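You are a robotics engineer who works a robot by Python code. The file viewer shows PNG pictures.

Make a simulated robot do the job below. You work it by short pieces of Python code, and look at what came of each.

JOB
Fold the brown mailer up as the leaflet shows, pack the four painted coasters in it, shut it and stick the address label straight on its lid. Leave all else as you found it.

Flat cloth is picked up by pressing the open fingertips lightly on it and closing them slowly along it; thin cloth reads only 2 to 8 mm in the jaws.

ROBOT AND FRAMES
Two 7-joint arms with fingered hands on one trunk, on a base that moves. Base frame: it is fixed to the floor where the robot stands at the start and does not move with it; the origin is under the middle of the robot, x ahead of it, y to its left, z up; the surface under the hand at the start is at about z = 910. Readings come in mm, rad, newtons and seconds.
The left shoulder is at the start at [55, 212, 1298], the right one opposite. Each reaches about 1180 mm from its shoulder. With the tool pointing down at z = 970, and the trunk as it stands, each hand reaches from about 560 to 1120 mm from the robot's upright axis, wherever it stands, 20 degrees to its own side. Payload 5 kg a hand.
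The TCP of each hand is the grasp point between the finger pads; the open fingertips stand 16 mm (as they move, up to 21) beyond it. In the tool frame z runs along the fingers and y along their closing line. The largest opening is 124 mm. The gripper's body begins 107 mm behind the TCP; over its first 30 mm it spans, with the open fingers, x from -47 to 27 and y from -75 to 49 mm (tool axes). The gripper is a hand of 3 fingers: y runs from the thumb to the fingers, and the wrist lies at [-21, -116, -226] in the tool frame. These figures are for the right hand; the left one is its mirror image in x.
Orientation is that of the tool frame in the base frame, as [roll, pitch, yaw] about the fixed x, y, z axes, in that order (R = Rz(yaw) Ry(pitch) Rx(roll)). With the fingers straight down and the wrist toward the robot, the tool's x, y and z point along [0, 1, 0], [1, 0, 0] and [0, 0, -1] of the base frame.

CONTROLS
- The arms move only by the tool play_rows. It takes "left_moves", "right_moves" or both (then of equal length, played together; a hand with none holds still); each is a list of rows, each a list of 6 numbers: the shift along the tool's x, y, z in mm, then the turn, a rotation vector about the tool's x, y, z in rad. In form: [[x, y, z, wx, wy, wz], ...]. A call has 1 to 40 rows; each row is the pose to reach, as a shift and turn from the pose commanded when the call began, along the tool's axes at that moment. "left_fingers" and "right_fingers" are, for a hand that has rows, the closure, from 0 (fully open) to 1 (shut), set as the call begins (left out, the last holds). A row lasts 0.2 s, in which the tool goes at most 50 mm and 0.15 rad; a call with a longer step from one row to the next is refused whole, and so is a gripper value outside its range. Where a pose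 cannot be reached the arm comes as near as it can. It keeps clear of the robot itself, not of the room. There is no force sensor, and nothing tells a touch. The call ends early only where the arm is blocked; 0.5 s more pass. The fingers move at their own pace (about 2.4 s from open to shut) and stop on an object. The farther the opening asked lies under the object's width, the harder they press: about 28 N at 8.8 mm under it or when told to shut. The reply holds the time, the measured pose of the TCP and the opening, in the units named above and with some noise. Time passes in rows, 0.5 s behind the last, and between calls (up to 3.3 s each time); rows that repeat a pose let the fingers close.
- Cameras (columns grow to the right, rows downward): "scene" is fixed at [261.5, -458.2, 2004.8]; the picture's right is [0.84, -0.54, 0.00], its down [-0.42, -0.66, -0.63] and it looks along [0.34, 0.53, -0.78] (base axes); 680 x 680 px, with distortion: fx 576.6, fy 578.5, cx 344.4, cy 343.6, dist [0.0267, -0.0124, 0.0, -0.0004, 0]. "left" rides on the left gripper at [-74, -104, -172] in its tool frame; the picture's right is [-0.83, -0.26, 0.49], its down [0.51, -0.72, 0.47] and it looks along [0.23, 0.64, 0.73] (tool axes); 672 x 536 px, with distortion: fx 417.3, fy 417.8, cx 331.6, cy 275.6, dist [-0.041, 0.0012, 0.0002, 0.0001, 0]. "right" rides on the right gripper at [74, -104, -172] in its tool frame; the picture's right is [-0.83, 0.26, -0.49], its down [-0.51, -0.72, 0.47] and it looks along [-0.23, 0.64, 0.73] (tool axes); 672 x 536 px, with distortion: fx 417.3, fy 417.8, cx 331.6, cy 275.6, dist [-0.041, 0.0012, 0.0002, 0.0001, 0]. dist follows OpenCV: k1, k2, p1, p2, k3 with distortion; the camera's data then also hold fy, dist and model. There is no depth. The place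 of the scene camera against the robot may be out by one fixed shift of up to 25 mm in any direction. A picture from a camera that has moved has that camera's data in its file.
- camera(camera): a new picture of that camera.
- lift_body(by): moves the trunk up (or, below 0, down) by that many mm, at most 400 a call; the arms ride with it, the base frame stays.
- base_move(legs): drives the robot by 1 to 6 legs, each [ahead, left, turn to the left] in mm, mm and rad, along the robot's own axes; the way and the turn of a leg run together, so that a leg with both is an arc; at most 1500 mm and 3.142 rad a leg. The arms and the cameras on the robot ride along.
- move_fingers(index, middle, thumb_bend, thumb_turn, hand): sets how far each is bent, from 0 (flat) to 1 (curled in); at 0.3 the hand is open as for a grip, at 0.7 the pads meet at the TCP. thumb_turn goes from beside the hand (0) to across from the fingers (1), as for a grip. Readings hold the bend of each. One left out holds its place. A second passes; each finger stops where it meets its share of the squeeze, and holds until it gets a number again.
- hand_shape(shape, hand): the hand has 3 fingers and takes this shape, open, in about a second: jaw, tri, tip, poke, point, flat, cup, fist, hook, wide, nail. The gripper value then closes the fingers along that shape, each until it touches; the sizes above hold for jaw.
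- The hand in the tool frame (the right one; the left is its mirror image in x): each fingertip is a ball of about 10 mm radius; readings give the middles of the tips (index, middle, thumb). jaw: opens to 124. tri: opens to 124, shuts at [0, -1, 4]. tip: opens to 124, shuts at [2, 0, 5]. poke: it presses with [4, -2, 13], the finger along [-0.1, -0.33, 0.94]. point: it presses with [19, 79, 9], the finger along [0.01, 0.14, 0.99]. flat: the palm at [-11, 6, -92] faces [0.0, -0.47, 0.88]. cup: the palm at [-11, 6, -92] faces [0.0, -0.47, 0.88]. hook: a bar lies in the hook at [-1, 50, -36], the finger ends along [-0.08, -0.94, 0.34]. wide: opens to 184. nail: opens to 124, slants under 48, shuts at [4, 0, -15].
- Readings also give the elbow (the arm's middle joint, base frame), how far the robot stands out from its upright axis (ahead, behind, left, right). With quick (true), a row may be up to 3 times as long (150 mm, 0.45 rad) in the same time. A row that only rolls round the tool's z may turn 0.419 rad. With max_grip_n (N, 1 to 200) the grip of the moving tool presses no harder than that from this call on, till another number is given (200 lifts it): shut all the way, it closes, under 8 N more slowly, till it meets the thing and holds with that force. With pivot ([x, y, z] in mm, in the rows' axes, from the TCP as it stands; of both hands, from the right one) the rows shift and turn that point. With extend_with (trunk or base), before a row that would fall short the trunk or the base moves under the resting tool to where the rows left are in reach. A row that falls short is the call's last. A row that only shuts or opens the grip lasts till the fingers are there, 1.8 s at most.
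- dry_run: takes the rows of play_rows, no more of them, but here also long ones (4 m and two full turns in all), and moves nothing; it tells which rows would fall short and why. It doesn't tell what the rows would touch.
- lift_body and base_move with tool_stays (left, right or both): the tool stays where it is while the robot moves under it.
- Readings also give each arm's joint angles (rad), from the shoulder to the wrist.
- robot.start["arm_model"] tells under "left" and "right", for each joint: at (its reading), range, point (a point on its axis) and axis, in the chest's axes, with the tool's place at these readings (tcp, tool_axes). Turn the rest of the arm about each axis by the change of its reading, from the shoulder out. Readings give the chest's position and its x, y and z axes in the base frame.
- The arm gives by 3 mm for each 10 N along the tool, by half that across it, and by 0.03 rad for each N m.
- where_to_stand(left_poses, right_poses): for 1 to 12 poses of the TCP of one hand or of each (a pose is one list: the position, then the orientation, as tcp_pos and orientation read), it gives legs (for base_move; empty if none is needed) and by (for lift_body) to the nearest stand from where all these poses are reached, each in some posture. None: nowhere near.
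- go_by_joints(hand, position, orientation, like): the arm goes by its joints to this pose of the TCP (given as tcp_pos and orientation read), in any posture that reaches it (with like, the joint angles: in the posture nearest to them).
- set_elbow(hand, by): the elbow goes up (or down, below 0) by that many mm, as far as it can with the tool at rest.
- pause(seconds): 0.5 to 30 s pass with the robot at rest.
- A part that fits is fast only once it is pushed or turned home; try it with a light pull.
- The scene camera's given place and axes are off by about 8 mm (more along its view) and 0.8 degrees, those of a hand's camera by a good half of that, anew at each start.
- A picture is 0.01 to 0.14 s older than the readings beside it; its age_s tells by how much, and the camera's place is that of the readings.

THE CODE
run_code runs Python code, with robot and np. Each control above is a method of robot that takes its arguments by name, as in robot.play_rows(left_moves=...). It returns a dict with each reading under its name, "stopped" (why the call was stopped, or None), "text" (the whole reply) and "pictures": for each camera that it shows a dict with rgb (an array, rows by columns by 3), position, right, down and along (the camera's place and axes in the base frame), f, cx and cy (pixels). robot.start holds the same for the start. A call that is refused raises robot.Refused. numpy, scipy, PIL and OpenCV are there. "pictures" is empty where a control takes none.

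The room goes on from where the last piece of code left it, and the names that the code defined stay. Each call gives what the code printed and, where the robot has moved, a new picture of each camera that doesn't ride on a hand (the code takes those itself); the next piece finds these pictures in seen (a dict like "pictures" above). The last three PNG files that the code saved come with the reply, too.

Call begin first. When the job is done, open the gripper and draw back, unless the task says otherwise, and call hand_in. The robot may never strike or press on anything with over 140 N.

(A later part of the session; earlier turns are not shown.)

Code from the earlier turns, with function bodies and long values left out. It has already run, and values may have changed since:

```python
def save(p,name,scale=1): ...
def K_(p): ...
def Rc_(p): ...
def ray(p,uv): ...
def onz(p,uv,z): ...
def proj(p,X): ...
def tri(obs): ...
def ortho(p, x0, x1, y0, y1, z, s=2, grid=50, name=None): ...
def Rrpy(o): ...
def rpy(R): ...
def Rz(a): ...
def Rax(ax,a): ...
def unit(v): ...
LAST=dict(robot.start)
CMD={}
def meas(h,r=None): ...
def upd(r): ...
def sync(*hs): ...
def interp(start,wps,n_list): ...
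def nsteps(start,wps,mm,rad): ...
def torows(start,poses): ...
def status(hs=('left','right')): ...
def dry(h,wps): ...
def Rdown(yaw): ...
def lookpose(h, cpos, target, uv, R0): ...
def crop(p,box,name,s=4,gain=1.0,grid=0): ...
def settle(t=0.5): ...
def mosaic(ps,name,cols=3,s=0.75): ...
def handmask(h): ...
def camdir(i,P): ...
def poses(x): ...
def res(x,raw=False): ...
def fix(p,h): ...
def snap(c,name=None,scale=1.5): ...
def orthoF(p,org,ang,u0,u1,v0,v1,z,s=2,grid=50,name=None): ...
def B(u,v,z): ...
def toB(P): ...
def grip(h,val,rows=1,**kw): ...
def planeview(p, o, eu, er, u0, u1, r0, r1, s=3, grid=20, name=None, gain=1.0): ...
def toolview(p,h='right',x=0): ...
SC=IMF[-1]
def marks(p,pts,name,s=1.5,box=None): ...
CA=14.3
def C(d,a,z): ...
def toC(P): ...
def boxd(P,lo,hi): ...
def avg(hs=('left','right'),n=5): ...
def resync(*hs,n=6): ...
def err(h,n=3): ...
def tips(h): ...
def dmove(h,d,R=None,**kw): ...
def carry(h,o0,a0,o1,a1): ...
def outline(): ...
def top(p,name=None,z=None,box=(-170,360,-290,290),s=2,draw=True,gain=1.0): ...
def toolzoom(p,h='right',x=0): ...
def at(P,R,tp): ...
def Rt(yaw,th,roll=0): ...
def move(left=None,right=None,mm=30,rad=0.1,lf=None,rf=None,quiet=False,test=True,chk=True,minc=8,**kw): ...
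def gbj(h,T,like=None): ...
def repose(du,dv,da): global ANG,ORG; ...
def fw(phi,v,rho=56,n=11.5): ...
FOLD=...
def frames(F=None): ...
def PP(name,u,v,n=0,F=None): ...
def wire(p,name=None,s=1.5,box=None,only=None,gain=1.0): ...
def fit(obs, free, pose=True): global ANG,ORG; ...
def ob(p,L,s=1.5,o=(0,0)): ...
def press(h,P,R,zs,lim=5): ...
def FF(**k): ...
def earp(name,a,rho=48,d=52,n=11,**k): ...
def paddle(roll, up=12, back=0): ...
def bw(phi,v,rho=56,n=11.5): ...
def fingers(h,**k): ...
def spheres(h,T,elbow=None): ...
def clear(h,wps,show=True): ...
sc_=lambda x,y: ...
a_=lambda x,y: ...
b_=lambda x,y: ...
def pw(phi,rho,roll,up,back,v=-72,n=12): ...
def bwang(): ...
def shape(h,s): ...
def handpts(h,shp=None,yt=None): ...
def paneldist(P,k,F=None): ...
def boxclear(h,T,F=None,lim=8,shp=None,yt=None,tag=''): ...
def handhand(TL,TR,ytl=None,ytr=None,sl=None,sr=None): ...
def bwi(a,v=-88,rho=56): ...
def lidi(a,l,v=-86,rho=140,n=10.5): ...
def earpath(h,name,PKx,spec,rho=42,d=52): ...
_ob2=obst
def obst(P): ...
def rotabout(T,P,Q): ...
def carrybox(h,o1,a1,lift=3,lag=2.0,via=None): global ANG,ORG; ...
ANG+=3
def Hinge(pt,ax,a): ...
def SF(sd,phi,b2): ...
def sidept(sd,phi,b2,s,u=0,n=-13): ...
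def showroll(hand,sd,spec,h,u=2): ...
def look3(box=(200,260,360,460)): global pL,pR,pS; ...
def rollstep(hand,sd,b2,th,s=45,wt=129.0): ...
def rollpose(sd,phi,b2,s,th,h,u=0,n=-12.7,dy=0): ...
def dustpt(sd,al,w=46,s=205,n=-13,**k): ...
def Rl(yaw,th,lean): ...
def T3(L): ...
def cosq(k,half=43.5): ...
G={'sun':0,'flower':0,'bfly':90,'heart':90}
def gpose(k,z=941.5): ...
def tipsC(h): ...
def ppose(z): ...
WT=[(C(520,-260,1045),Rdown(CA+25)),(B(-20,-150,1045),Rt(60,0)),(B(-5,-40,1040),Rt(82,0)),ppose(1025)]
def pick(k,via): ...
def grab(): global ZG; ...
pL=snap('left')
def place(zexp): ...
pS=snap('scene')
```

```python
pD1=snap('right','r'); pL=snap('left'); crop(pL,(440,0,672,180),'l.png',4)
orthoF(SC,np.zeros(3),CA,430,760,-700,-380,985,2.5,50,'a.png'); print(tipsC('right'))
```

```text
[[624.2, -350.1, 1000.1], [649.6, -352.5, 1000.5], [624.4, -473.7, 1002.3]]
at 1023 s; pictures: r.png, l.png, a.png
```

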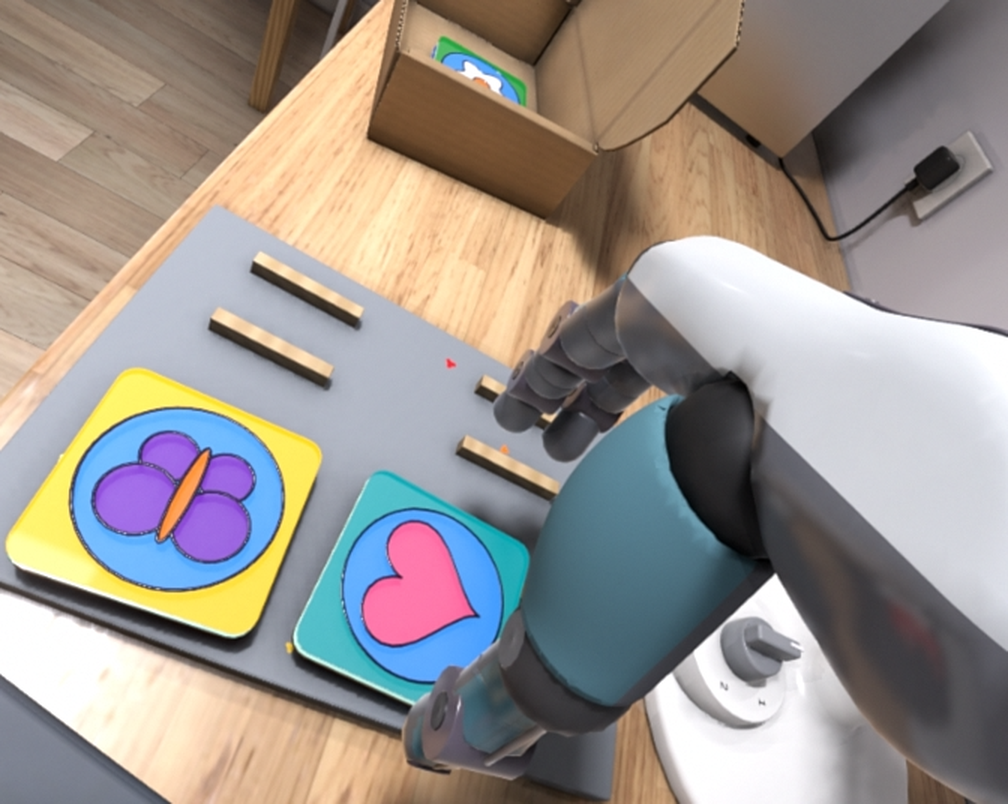

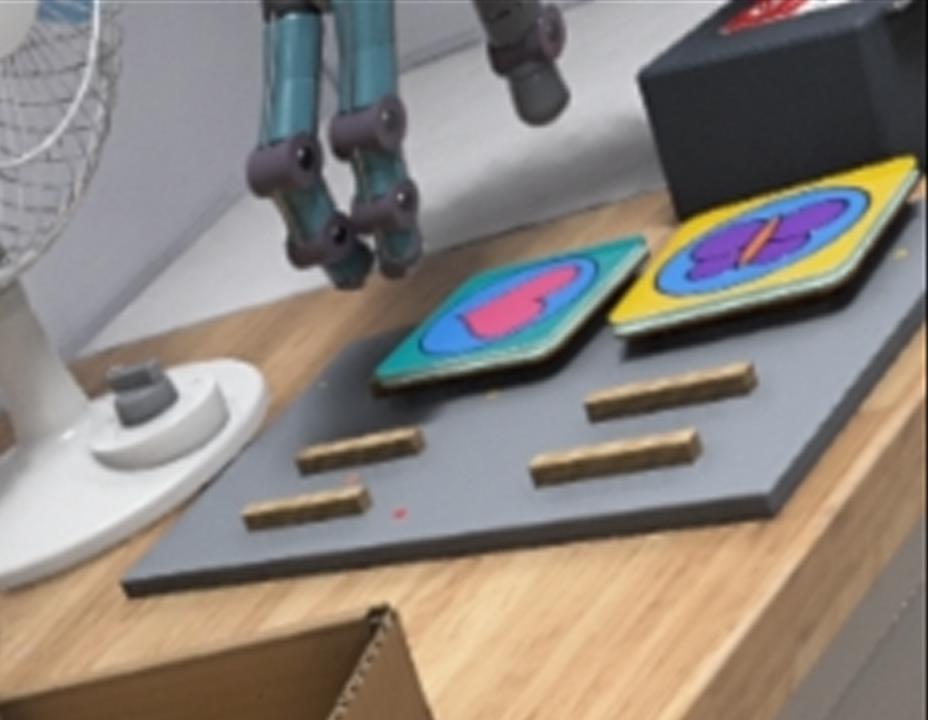

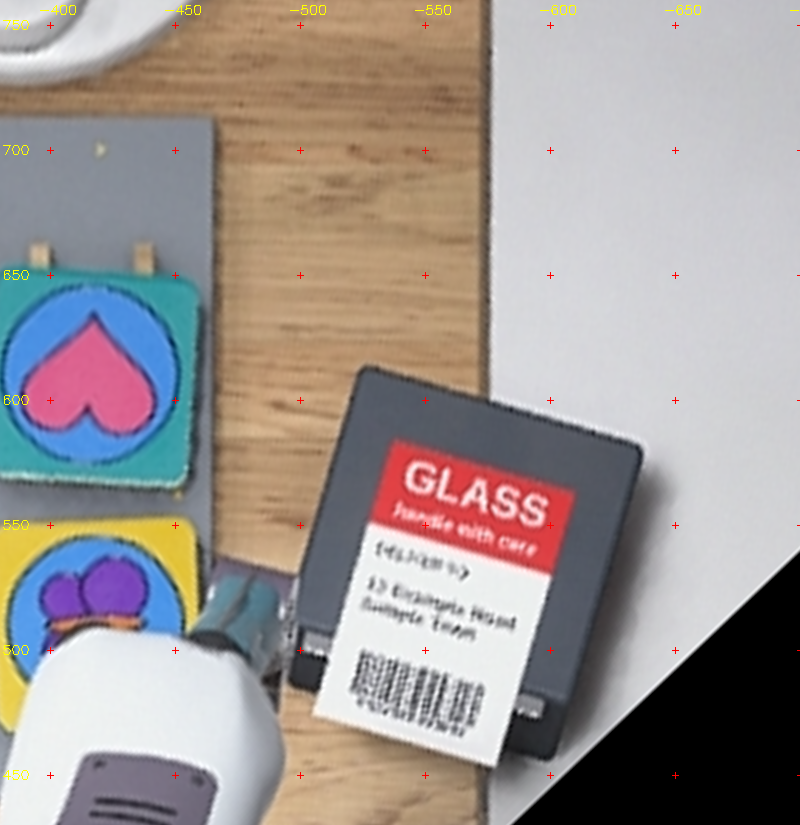

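```python
DO=C(540,-566,0); DA=CA-15.5
def toD(P): return (np.array(P,float)-DO)@Rz(DA)
def D(x,y,z): return DO+Rz(DA)@[x,y,0]+[0,0,z]
def obst(P):
    o=_ob2(P); o['disp']=boxd(toD(P),[-85,-62,900],[62,62,995]); return o
print([toD(C(*x,0)).round() for x in [(613,-524),(582,-638),(485,-495),(456,-602)]])
T=gpose('heart',943.5)
move(right=[(T[0]+[0,0,18],T[1])],mm=10)
e=err('right',3)[0]; print('err',e)
move(right=[(gpose('heart',941)[0]-e*[1,1,0.6],T[1])],mm=5,minc=2,quiet=True); print(tipsC('right'))
pR=snap('right','r')
```

```text
[array([59., 60.,  0.]), array([ 60., -58.,   0.]), array([-72.,  54.,   0.]), array([-71., -57.,   0.])]
 right pos [ 712.5 -244.3  960.4] err [ 0.6 -0.2 -1.1] rot [ 0.003  0.003 -0.002] w 101.3 elb [338.4, -484.3, 1263.3] q [ 1.86  1.01 -1.68  1.04  2.28 -1.3  -1.52]
err [ 0.44  -0.169 -1.367]
[[623.9, -350.9, 934.2], [649.3, -353.3, 934.5], [624.1, -474.5, 936.3]]
at 1027 s; pictures: scene, r.png
```

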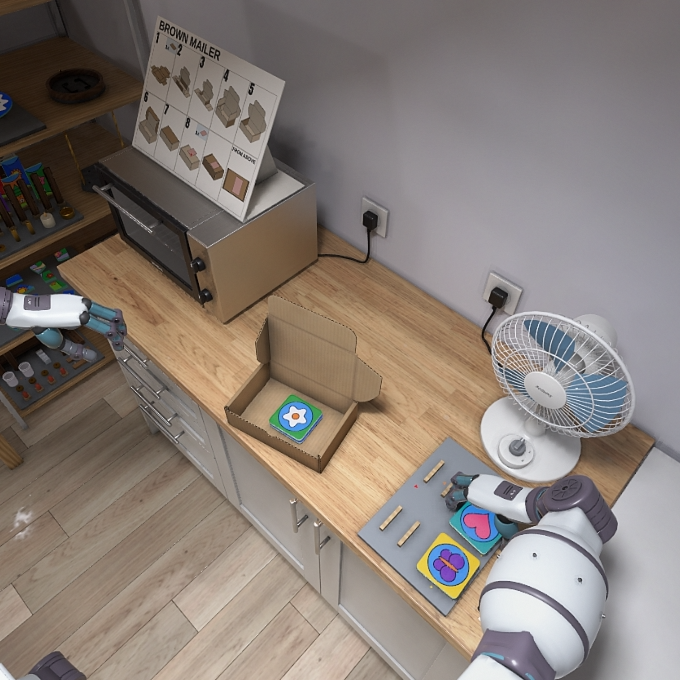

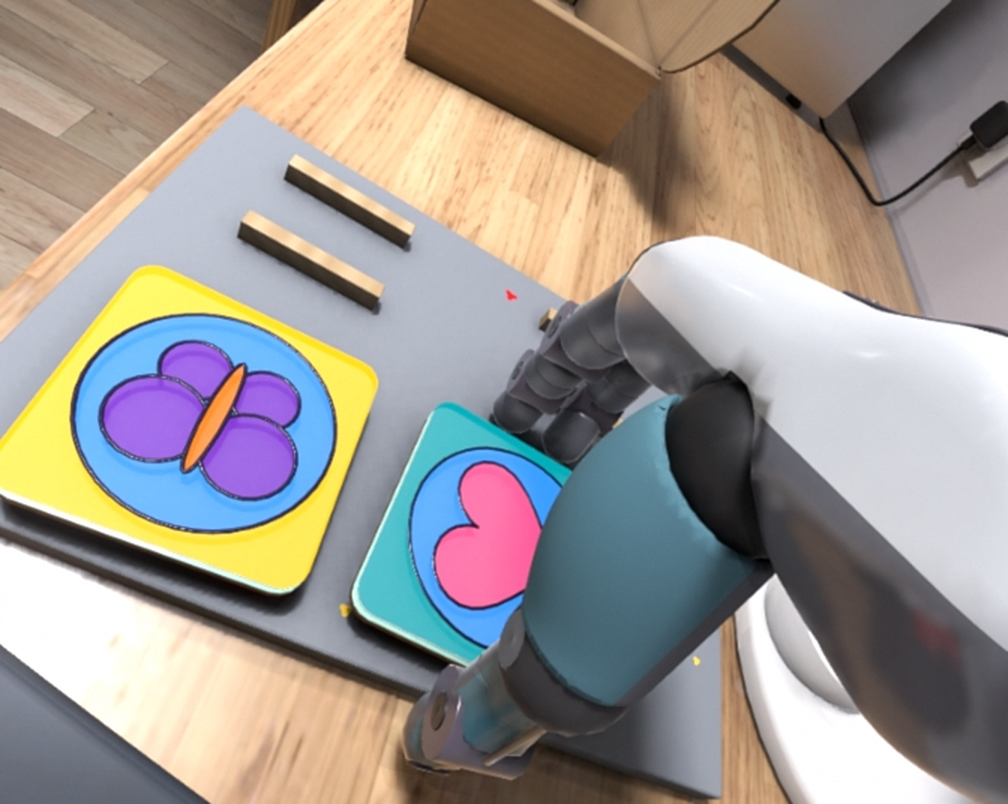

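```python
dmove('right',[0,0,1.5],mm=2,minc=2,quiet=True)
grab()
move(right=[(C(600,-360,1045),Rdown(CA+84)),(B(-20,-170,1045),Rt(78,0))]+WT[2:],mm=15,rad=0.06)
move(right=[ppose(960)],mm=8); print(LAST['right_gripper_width'])
pR=snap('right','r1')
place(941.5)
pR=snap('right','r')
```

```text
grip 0.5 [[9.2, 49.6, 4.7], [-15.7, 50.5, 5.0], [1.0, -51.3, 3.7]] [0.44, 0.44, 0.44, 0.99] 81.5 None
[[622.3, -363.4, 937.4], [647.2, -364.2, 937.1], [623.2, -464.6, 938.0]] 81.5
 right pos [ 709.4 -244.3 1006.4] err [-2.  -0.3 -1.9] rot [ 0.003  0.003 -0.002] w 81.5 elb [334.6, -488.0, 1283.8] q [ 1.92  1.02 -1.68  1.07  2.27 -1.34 -1.47]
941.9 81.5 [[9.2, 49.6, 4.7], [-15.7, 50.5, 5.0], [1.1, -51.1, 4.4]]
 right pos [ 535.9  151.1 1023.5] err [ 2.   0.2 -1.5] rot [-0.     0.002 -0.002] w 79.6 elb [403.6, -334.4, 1302.2] q [ 1.98  0.67 -1.71  1.51  2.13 -1.04 -0.99]
 right pos [533.4 150.7 959.7] err [-0.5 -0.2 -0.3] rot [-0.     0.001 -0.002] w 79.6 elb [403.7, -335.2, 1271.5] q [ 1.91  0.66 -1.74  1.49  2.11 -0.97 -1.04]
79.6
bias -0.09999999999990905
945.5 [ 0.4 -1.4 -1.5] [ 9.2 49.6  4.7] [ -0.9 -50.9   2.7]
944.0 [ 0.3 -0.8 -1. ] [ 9.2 49.6  4.7] [ -0.9 -50.9   2.7]
942.5 [ 0.4 -0.7  0.1] [ 9.2 49.6  4.7] [ -0.9 -50.9   2.7]
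941.0 [ 0.4  0.  -1.2] [ 9.2 49.6  4.7] [ -0.9 -50.9   2.7]
939.5 [ 0.5  0.  -0.5] [ 9.2 49.6  4.7] [ -0.9 -50.9   2.7]
938.0 [-0.8  1.6  0.8] [ 9.2 49.6  4.7] [  0.4 -52.1   2. ]
grip 0.31 [[8.8, 52.5, 5.2], [-14.9, 53.3, 4.4], [0.8, -55.4, 2.9]] [0.43, 0.42, 0.43, 0.99] 84.4 None
grip 0.2 [[8.5, 59.3, 5.0], [-16.1, 59.0, 5.5], [-0.2, -59.5, 2.4]] [0.38, 0.38, 0.4, 0.99] 96.4 None
 right pos [ 534.8  151.4 1029.6] err [ 0.9  0.5 -0.4] rot [-0.001  0.002 -0.003] w 96.4 elb [404.6, -340.8, 1298.8] q [ 1.99  0.68 -1.7   1.52  2.13 -1.05 -0.98]
at 1058 s; pictures: scene, r1.png, r0.png, r.png
```

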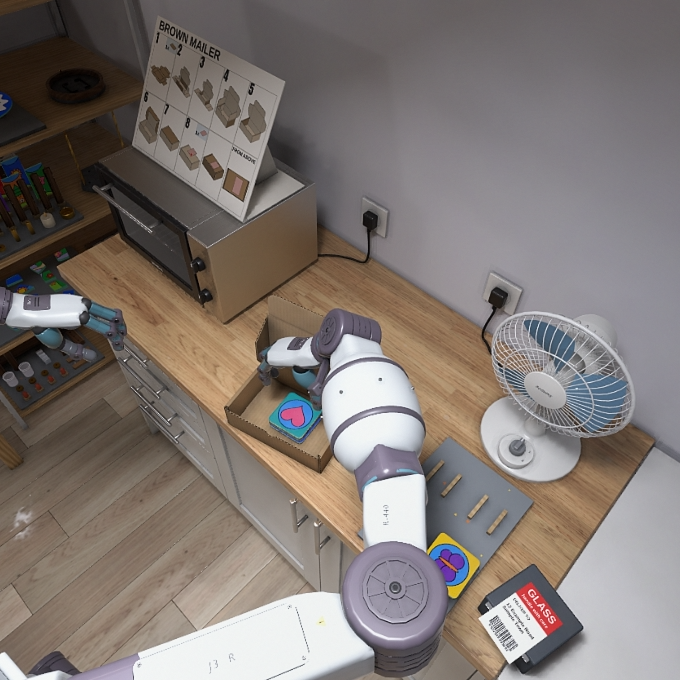

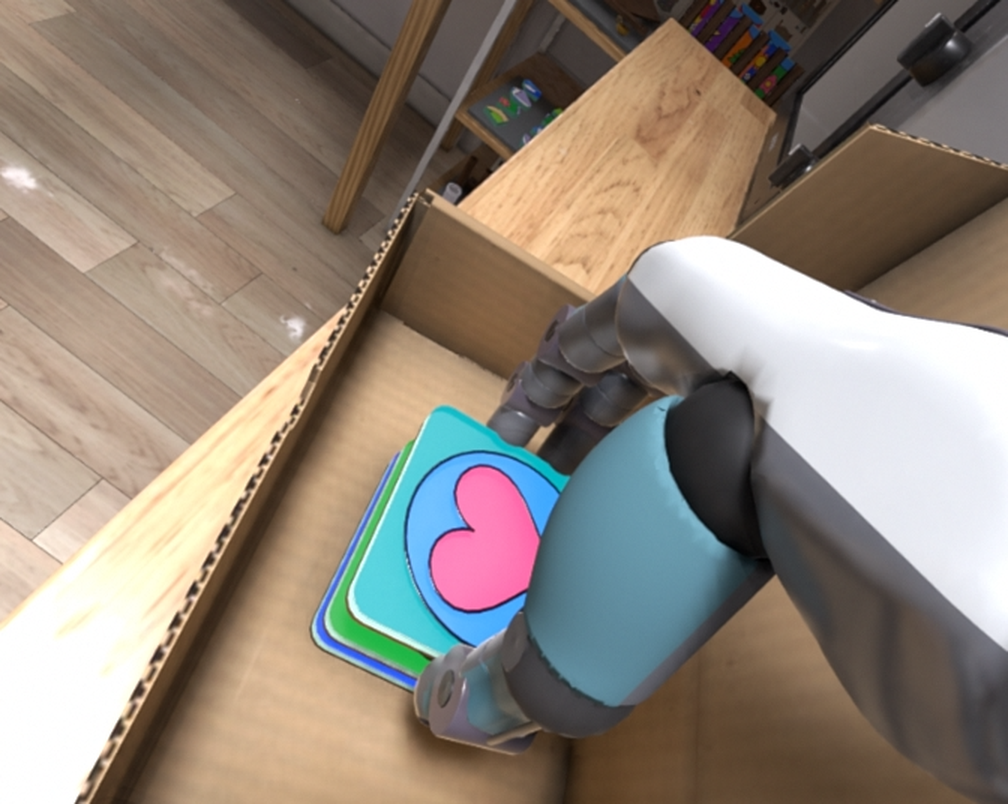

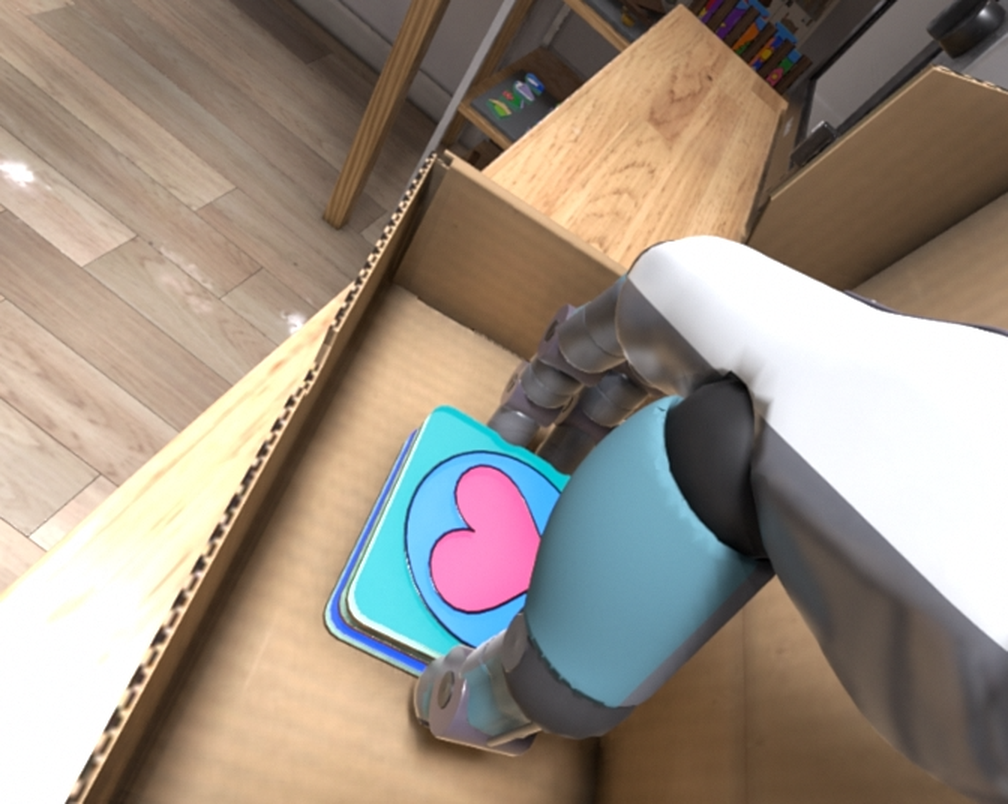

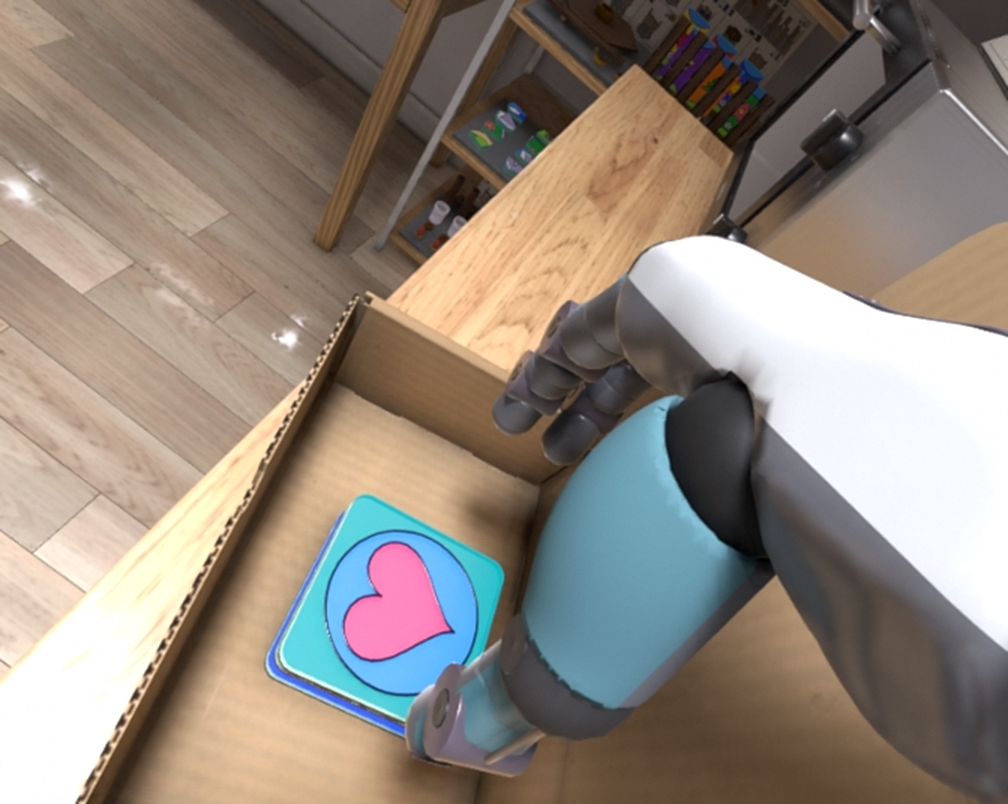

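```python
pick('bfly',WT[2:0:-1]+[(C(520,-280,1060),Rdown(CA+25)),(C(526,-400,1040),Rdown(CA+4))])
pR=snap('right','r')
```

```text
right pos [ 611.6 -270.2 1006.5] err [-0.1  0.4 -2. ] rot [0.003 0.003 0.   ] w 100.8 elb [190.6, -627.2, 1309.4] q [ 2.2   1.43 -1.99  1.93  1.12 -0.88  0.74]
 right pos [ 610.5 -270.   960.1] err [-1.2  0.6 -1.4] rot [0.003 0.003 0.   ] w 100.8 elb [198.1, -621.4, 1298.9] q [ 2.12  1.41 -2.    1.92  1.04 -0.8   0.8 ]
err [-1.531  0.588 -1.633]
[[588.6, -403.6, 938.5], [589.6, -427.4, 938.6], [465.9, -416.6, 939.8]]
at 1067 s; pictures: scene, r.png
```

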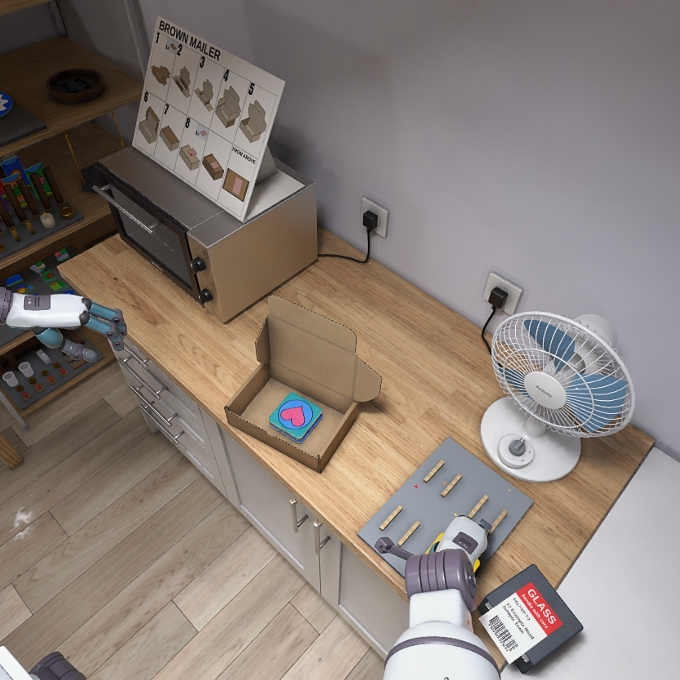

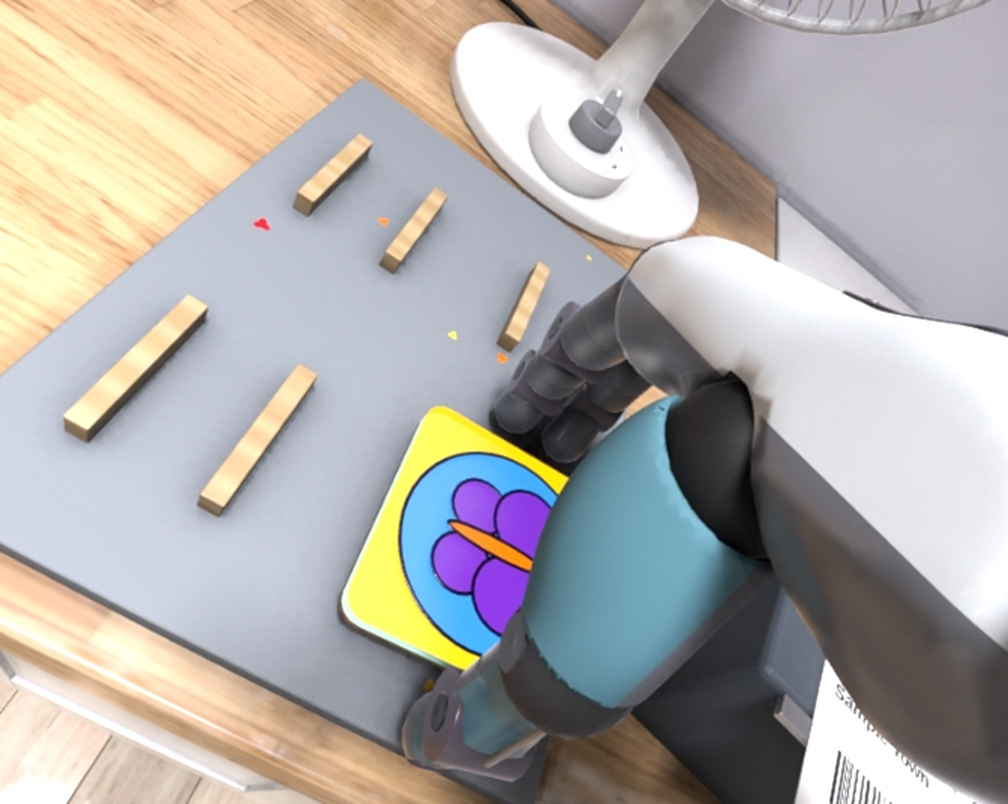

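```python
move(right=[(CMD['right'][0]+Rz(CA)@[-1,0,-1.8],CMD['right'][1])],mm=2,minc=2,quiet=True)
grab()
move(right=[(C(520,-380,1045),Rdown(CA+8))]+WT,mm=15,rad=0.06)
move(right=[ppose(966)],mm=8); print(LAST['right_gripper_width'])
place(947.5)
pR=snap('right','r')
move(right=[WT[2],(B(-40,-180,1070),Rt(60,5))],mm=20)
pS=snap('scene'); crop(pS,(180,270,600,660),'s.png',2.3)
```

```text
grip 0.5 [[8.2, 51.2, 4.8], [-16.1, 51.5, 4.6], [-0.2, -49.9, 4.7]] [0.43, 0.43, 0.45, 0.99] 80.8 None
[[577.0, -403.4, 934.9], [578.2, -427.7, 935.0], [476.3, -415.7, 935.1]] 80.8
 right pos [ 612.6 -272.1 1005.2] err [ 0.3 -0.7 -1.6] rot [0.003 0.003 0.   ] w 79.8 elb [189.9, -624.3, 1304.3] q [ 2.13  1.44 -1.92  1.93  1.12 -0.88  0.74]
939.7 79.8 [[8.2, 51.2, 4.8], [-16.1, 51.5, 4.6], [-0.1, -49.9, 3.1]]
 right pos [ 534.4  149.5 1022.3] err [ 0.5 -1.4 -2.7] rot [-0.001  0.004 -0.004] w 79.0 elb [401.4, -337.6, 1304.9] q [ 1.98  0.67 -1.72  1.51  2.14 -1.04 -1.  ]
 right pos [535.3 150.9 964.9] err [ 1.4  0.  -1.1] rot [-0.001  0.004 -0.004] w 79.0 elb [404.5, -330.3, 1274.7] q [ 1.92  0.66 -1.75  1.49  2.12 -0.98 -1.04]
79.0
bias -0.33333333333325754
951.5 [ 2.3 -0.7 -2.2] [ 8.3 50.2  5.9] [  0.3 -50.9   3.9]
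950.0 [ 0.3 -0.3 -1.4] [ 8.3 50.2  5.9] [  0.3 -50.9   3.9]
948.5 [-0.2  1.  -2.4] [ 8.3 50.2  5.9] [  0.3 -50.9   3.9]
947.0 [-0.3 -0.1 -1. ] [ 8.3 50.2  5.9] [  0.1 -50.8   3. ]
945.5 [ 1.4 -0.8  0.3] [ 8.3 50.2  5.9] [  0.1 -50.8   3. ]
944.0 [ 1.3 -0.6  1.4] [ 8.3 50.2  5.9] [  0.1 -50.8   3. ]
grip 0.31 [[7.4, 52.6, 5.0], [-15.8, 53.5, 3.9], [0.0, -54.1, 2.6]] [0.42, 0.42, 0.43, 0.99] 85.0 None
grip 0.2 [[8.0, 58.8, 4.8], [-15.2, 58.7, 3.8], [0.1, -59.5, 3.3]] [0.38, 0.38, 0.39, 0.99] 96.9 None
 right pos [ 533.1  150.4 1029.9] err [-0.8 -0.5 -0.1] rot [-0.001  0.004 -0.004] w 96.9 elb [400.5, -340.8, 1309.7] q [ 2.    0.67 -1.73  1.51  2.15 -1.04 -0.99]
 right pos [ 575.   -26.  1068.9] err [ 0.4 -0.8 -1.1] rot [ 0.003 -0.001 -0.002] w 96.9 elb [318.0, -510.6, 1320.2] q [ 2.08  1.07 -1.77  1.72  2.08 -0.87 -0.72]
at 1102 s; pictures: scene, r0.png, r.png, s.png
```

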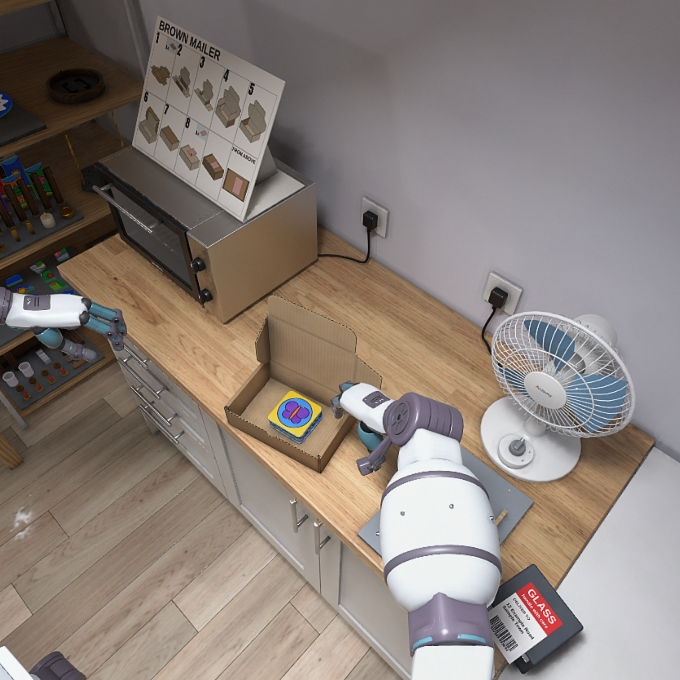

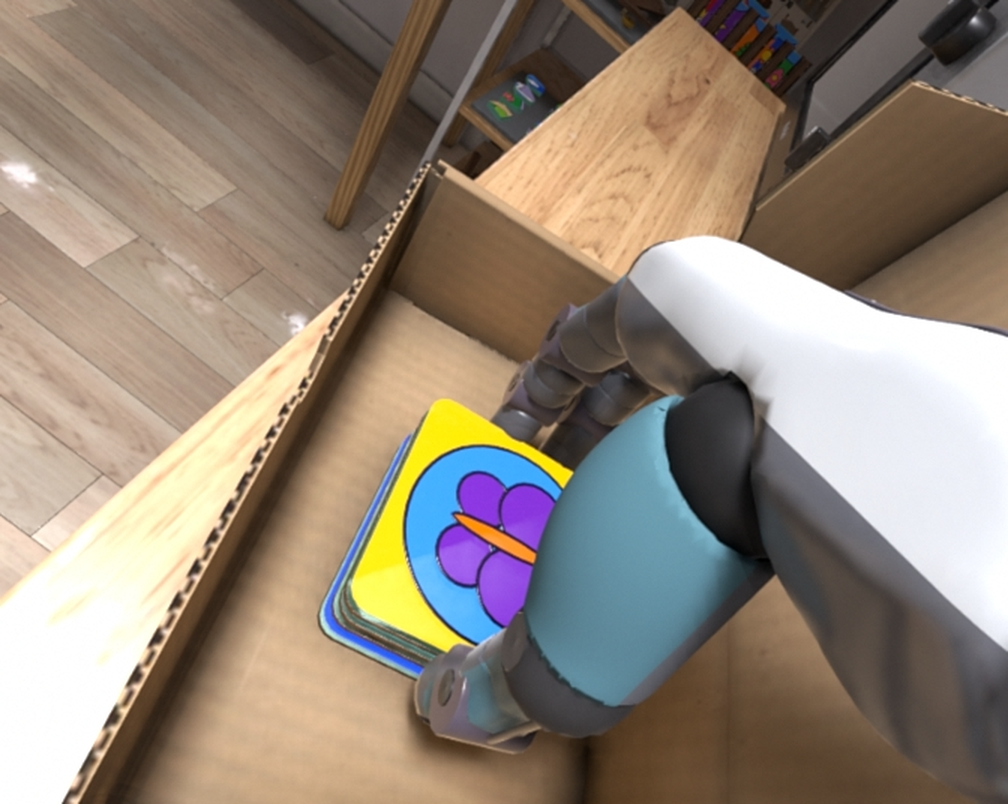

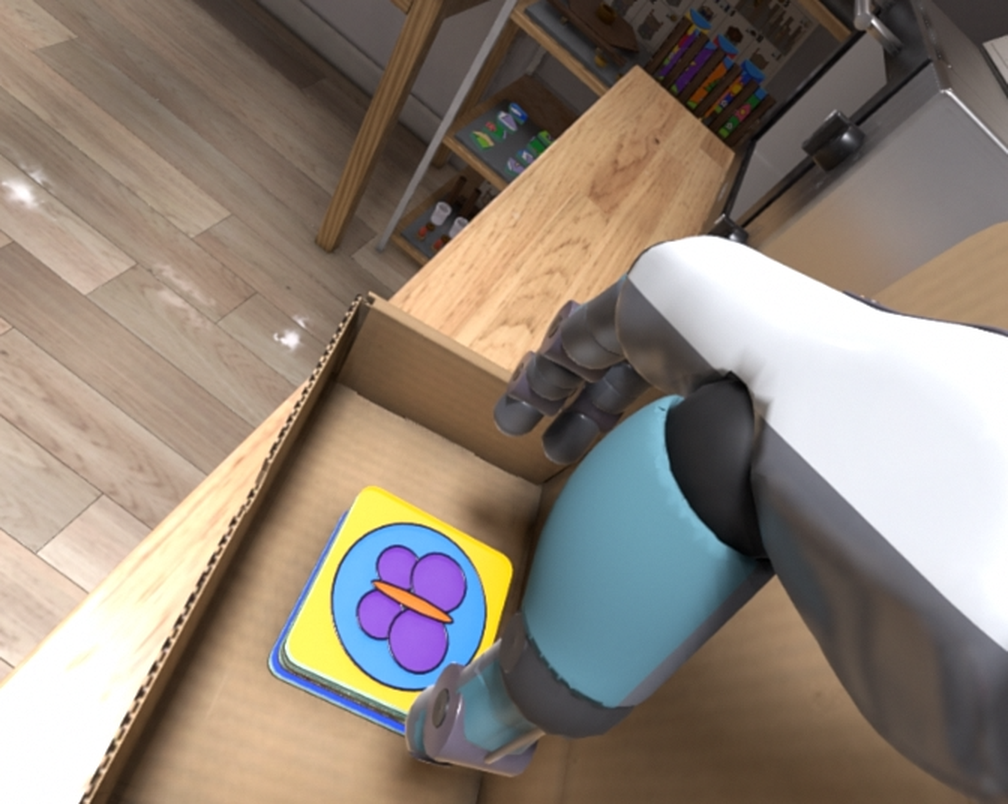

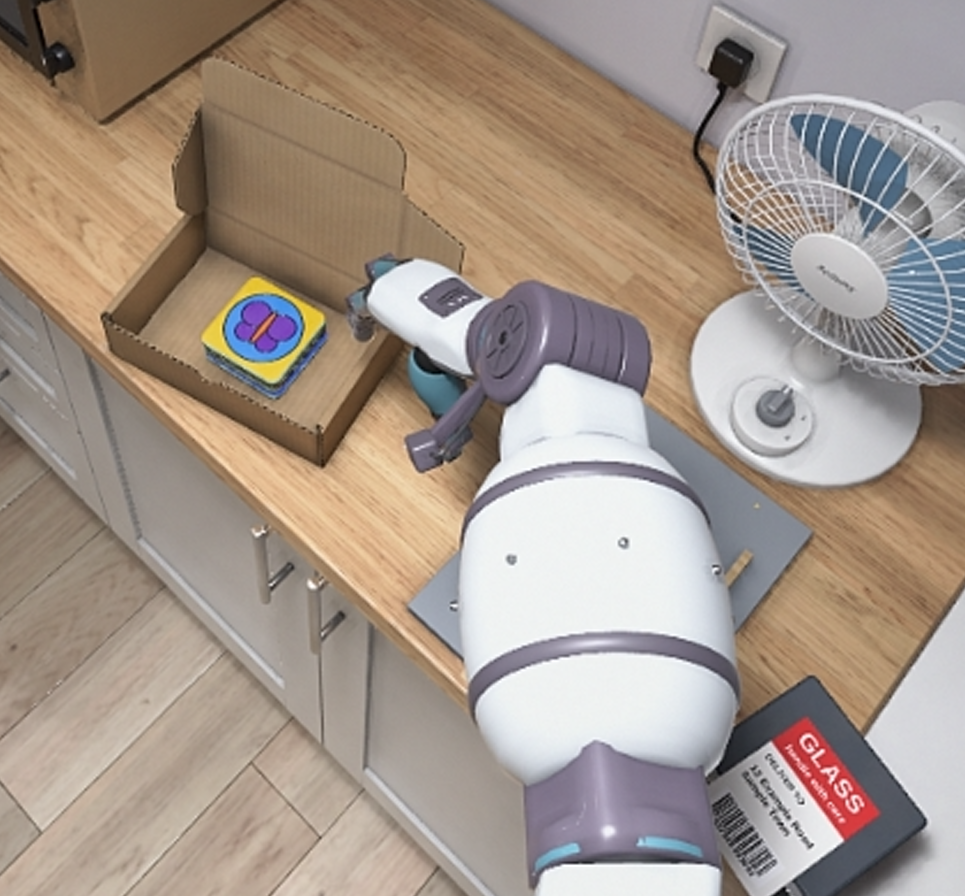

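```python
FOLD.update(front=86.5,back=87,dustR=3)
move(right=[(B(-20,-230,1075),Rt(40,12))],mm=25,rf=0.68)
WH=[(B(-130,120,1100),Rt(-20,10)),(B(-85,25,1030),Rt(0,4)),(B(-78,25,964),Rt(0,4))]
for T in WH: boxclear('left',T,tag=handhand(T,CMD['right']))
move(left=WH[:2],mm=25)
pL=snap('left'); wire(pL,'l.png')
move(left=WH[2:],mm=10)
grip('left',1.0,rows=6,max_grip_n=25); settle(0.5); print(LAST['left_gripper_width']); status(['left'])
ITR=np.array([8.5,30,4.5])
WD=[]
for al,yaw,th,ln in [(-24,35,14,8),(0,35,15,10),(20,35,18,13),(40,37,22,15),(60,40,27,15),(80,42,33,15),(100,42,38,14),(112,40,42,12),(122,37,44,11),(130,35,44,10)]:
    T=at(dustpt('R',al),Rl(yaw,th,ln),ITR); WD.append(T)
    boxclear('right',T,FF(dustR=max(al,0)),lim=4,tag=(al,handhand(CMD['left'],T)))
AP=[(WD[0][0]+Rz(ANG)@[-75,-55,0],WD[0][1]),(WD[0][0]+Rz(ANG)@[-5,-45,0],WD[0][1])]
for T in AP: boxclear('right',T)
clear('right',AP+WD); dry('right',AP+WD)
```

```text
right pos [ 615.9  -62.7 1071.8] err [ 0.5 -2.3 -3.2] rot [0.004 0.001 0.   ] w 45.8 elb [285.3, -550.5, 1315.9] q [ 2.08  1.18 -1.79  1.78  1.91 -0.64 -0.4 ]
(273, 'pipI', 'pipI') []
(172, 'cam', 'cam') []
(186, 'mcpI', 'dipI') []
 left pos [ 440.2  137.5 1030. ] err [-0.   1.5  0. ] rot [-0.002  0.002 -0.004] w 41.2 elb [149.2, 498.5, 1305.3] q [ 1.98  0.46 -1.72  2.08  0.83 -1.58  1.78]
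 left pos [447.6 139.8 964.2] err [1.2 0.6 0.2] rot [ 0.    -0.001 -0.004] w 41.2 elb [148.7, 498.9, 1269.8] q [ 1.91  0.46 -1.78  2.04  0.73 -1.52  1.81]
grip 1.0 [[-5.7, 8.5, 5.2], [15.3, 8.4, 3.9], [-0.6, -9.6, 3.4]] [0.7, 0.7, 0.71, 1.0] 0.0 None
0.0
left pos [447.2 140.7 963.8] err [ 0.8  1.5 -0.2] rot [ 0.    -0.001 -0.004] w 0.0 elb [149.5, 500.1, 1267.6] q [ 1.91  0.45 -1.79  2.04  0.72 -1.52  1.81]
(-24, (175, 'cam', 'cam')) []
(0, (177, 'cam', 'cam')) [('dustR', 'tipI', 1)]
(20, (175, 'mcpI', 'dipI')) [('dustR', 'tipI', 0)]
(40, (162, 'mcpI', 'dipI')) [('dustR', 'tipI', 0), ('dustR', 'dipI', 4)]
(60, (146, 'mcpI', 'dipI')) [('dustR', 'dipI', -1), ('dustR', 'tipI', 0)]
(80, (130, 'mcpI', 'dipI')) [('dustR', 'dipI', -4), ('dustR', 'tipI', 0)]
(100, (114, 'mcpI', 'dipI')) [('dustR', 'dipI', -5), ('dustR', 'tipI', 0)]
(112, (106, 'mcpI', 'dipI')) [('dustR', 'dipI', -4), ('dustR', 'tipI', 0)]
(122, (101, 'mcpI', 'dipI')) [('dustR', 'dipI', -4), ('dustR', 'tipI', 0)]
(130, (97, 'mcpI', 'dipI')) [('dustR', 'dipI', -4), ('dustR', 'tipI', 0)]
 []
 []
clear right {'oven': (380, 13), 'leaf': (406, 13), 'fan': (87, 4), 'counter': (123, 0), 'mat': (89, 0), 'wall': (312, 5), 'disp': (131, 8), 'other': 97} (97, 1, 1)
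12 every row is in reach
right fingertips at the last pose, as now bent (base frame): [[600.0, 96.0, 1042.0], [623.0, 87.0, 1040.0], [587.0, 54.0, 1001.0]]
at 1112 s; pictures: scene, l.png
```

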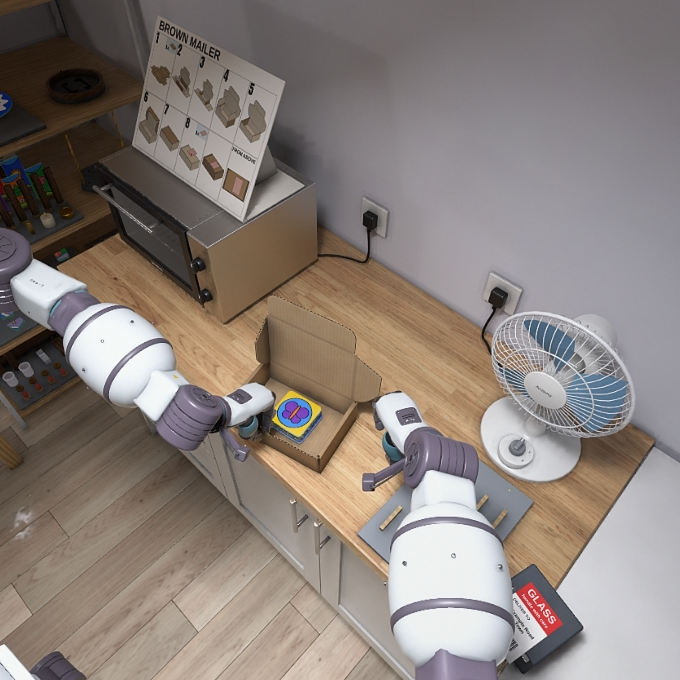

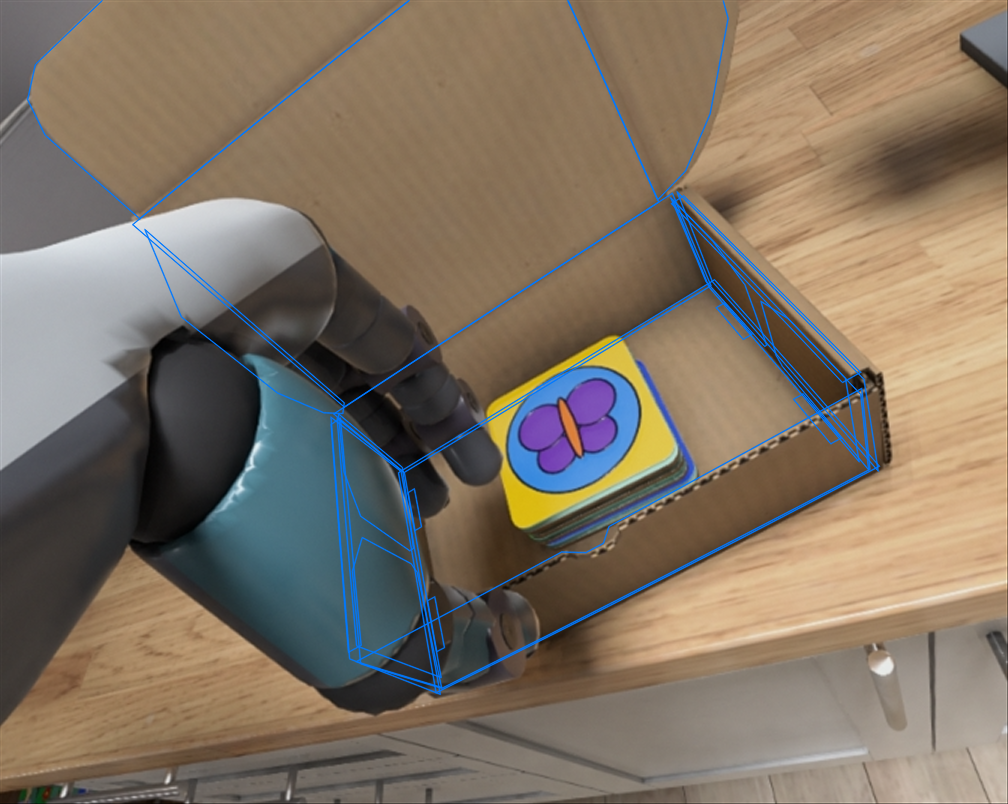

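```python
dmove('left',[0,0,-4],mm=2,quiet=True)
move(right=AP+[WD[0]],mm=12)
move(right=WD[1:5],mm=4)
FOLD['dustR']=60; wire(snap('left'),'l0.png')
move(right=WD[5:7],mm=4)
FOLD['dustR']=100
pL=snap('left'); wire(pL,'l.png'); pR=snap('right'); wire(pR,'r.png'); status(['left'])
```

```text
right pos [ 684.5   46.4 1038. ] err [ 0.3 -1.3  1.1] rot [ 0.    -0.002 -0.001] w 40.5 elb [360.6, -447.1, 1299.3] q [ 1.99  0.92 -1.78  1.49  2.09 -0.57 -0.44]
 right pos [ 632.1   20.3 1030.4] err [ 2.1 -3.5 -2.1] rot [ 0.003  0.002 -0.012] w 40.0 elb [320.5, -507.0, 1233.0] q [ 1.71  1.06 -1.5   1.58  2.44 -0.58 -0.87]
 right pos [ 608.4   44.9 1028.7] err [ 1.9 -1.4  0.4] rot [ 0.001  0.001 -0.006] w 41.0 elb [294.8, -506.6, 1157.0] q [ 1.37  1.04 -1.14  1.63  2.48 -0.54 -1.07]
left pos [445.9 142.3 962.6] err [-0.5  3.1  2.6] rot [ 0.    -0.001  0.   ] w 0.0 elb [151.3, 498.9, 1268.2] q [ 1.91  0.46 -1.78  2.04  0.72 -1.53  1.82]
at 1123 s; pictures: scene, l0.png, l.png, r.png
```

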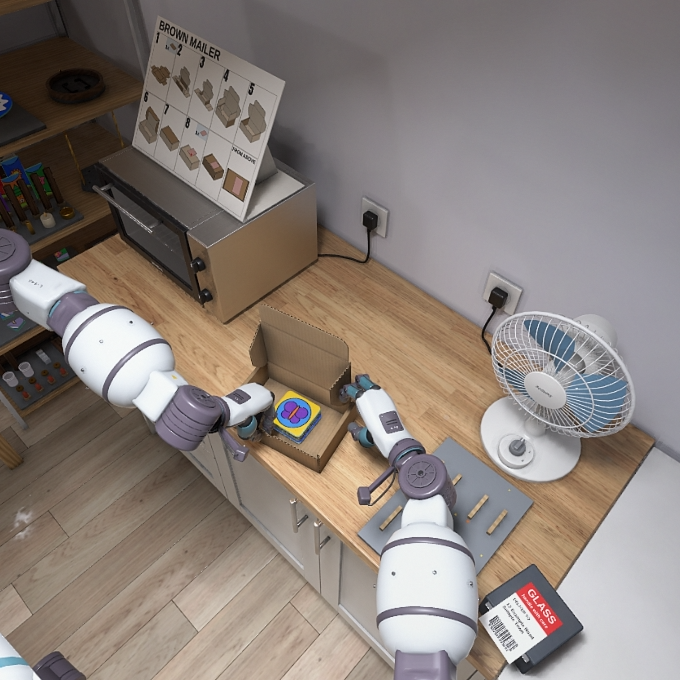

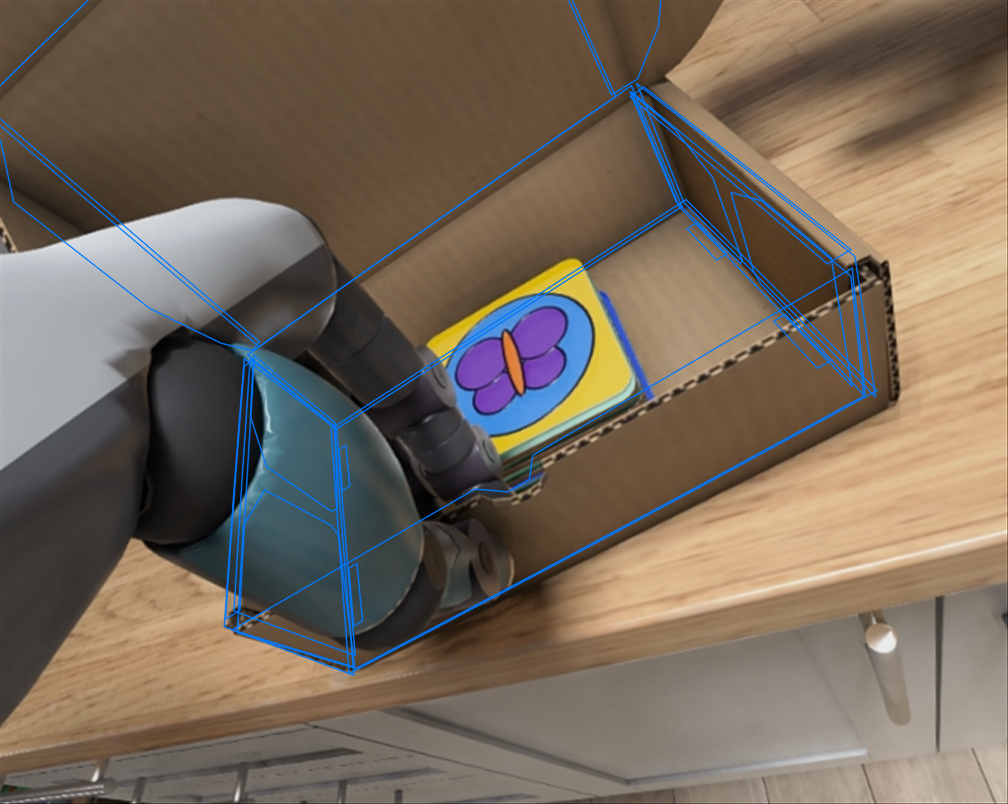

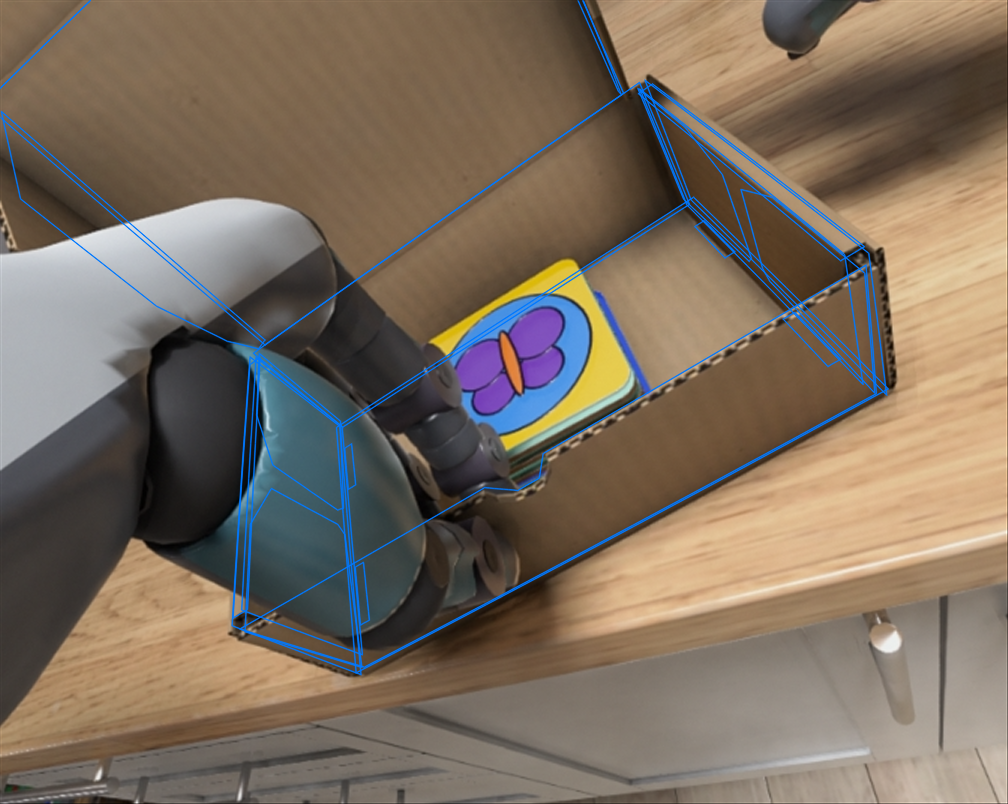

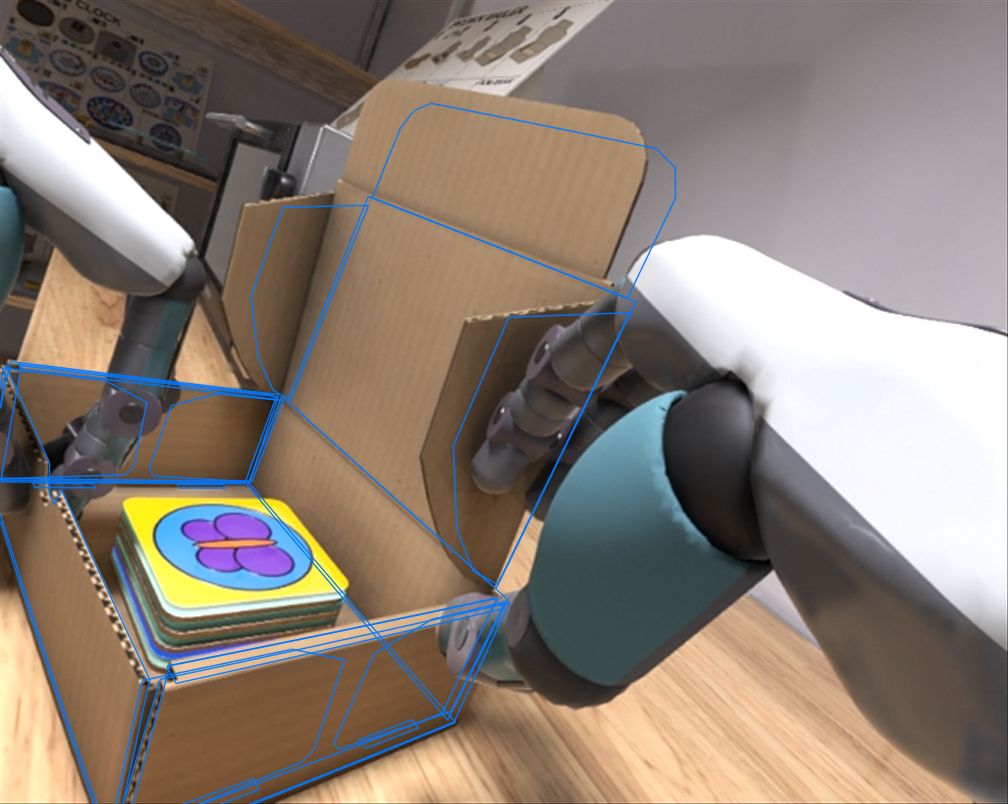

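```python
move(right=WD[7:],mm=3)
FOLD['dustR']=132; wire(snap('right'),'r0.png')
settle(1.5)
move(right=WD[8:4:-1]+[(WD[5][0]+Rz(ANG)@[-20,-45,10],WD[5][1])],mm=8)
FOLD['dustR']=92
pR=snap('right'); wire(pR,'r.png'); pL=snap('left'); pS=snap('scene'); wire(pS,'s.png',4,(180,270,400,490))
```

```text
right pos [ 596.6   71.7 1026.3] err [-0.1  0.3  0.3] rot [0.002 0.    0.003] w 41.2 elb [277.8, -517.5, 1135.7] q [ 1.26  1.04 -1.08  1.78  2.4  -0.24 -1.06]
 right pos [ 619.1  -16.4 1038.6] err [-0.9 -0.1 -1.6] rot [ 0.001 -0.002 -0.   ] w 40.5 elb [280.6, -530.0, 1174.7] q [ 1.38  1.1  -1.09  1.59  2.41 -0.7  -0.98]
at 1130 s; pictures: scene, r0.png, r.png, s.png
```

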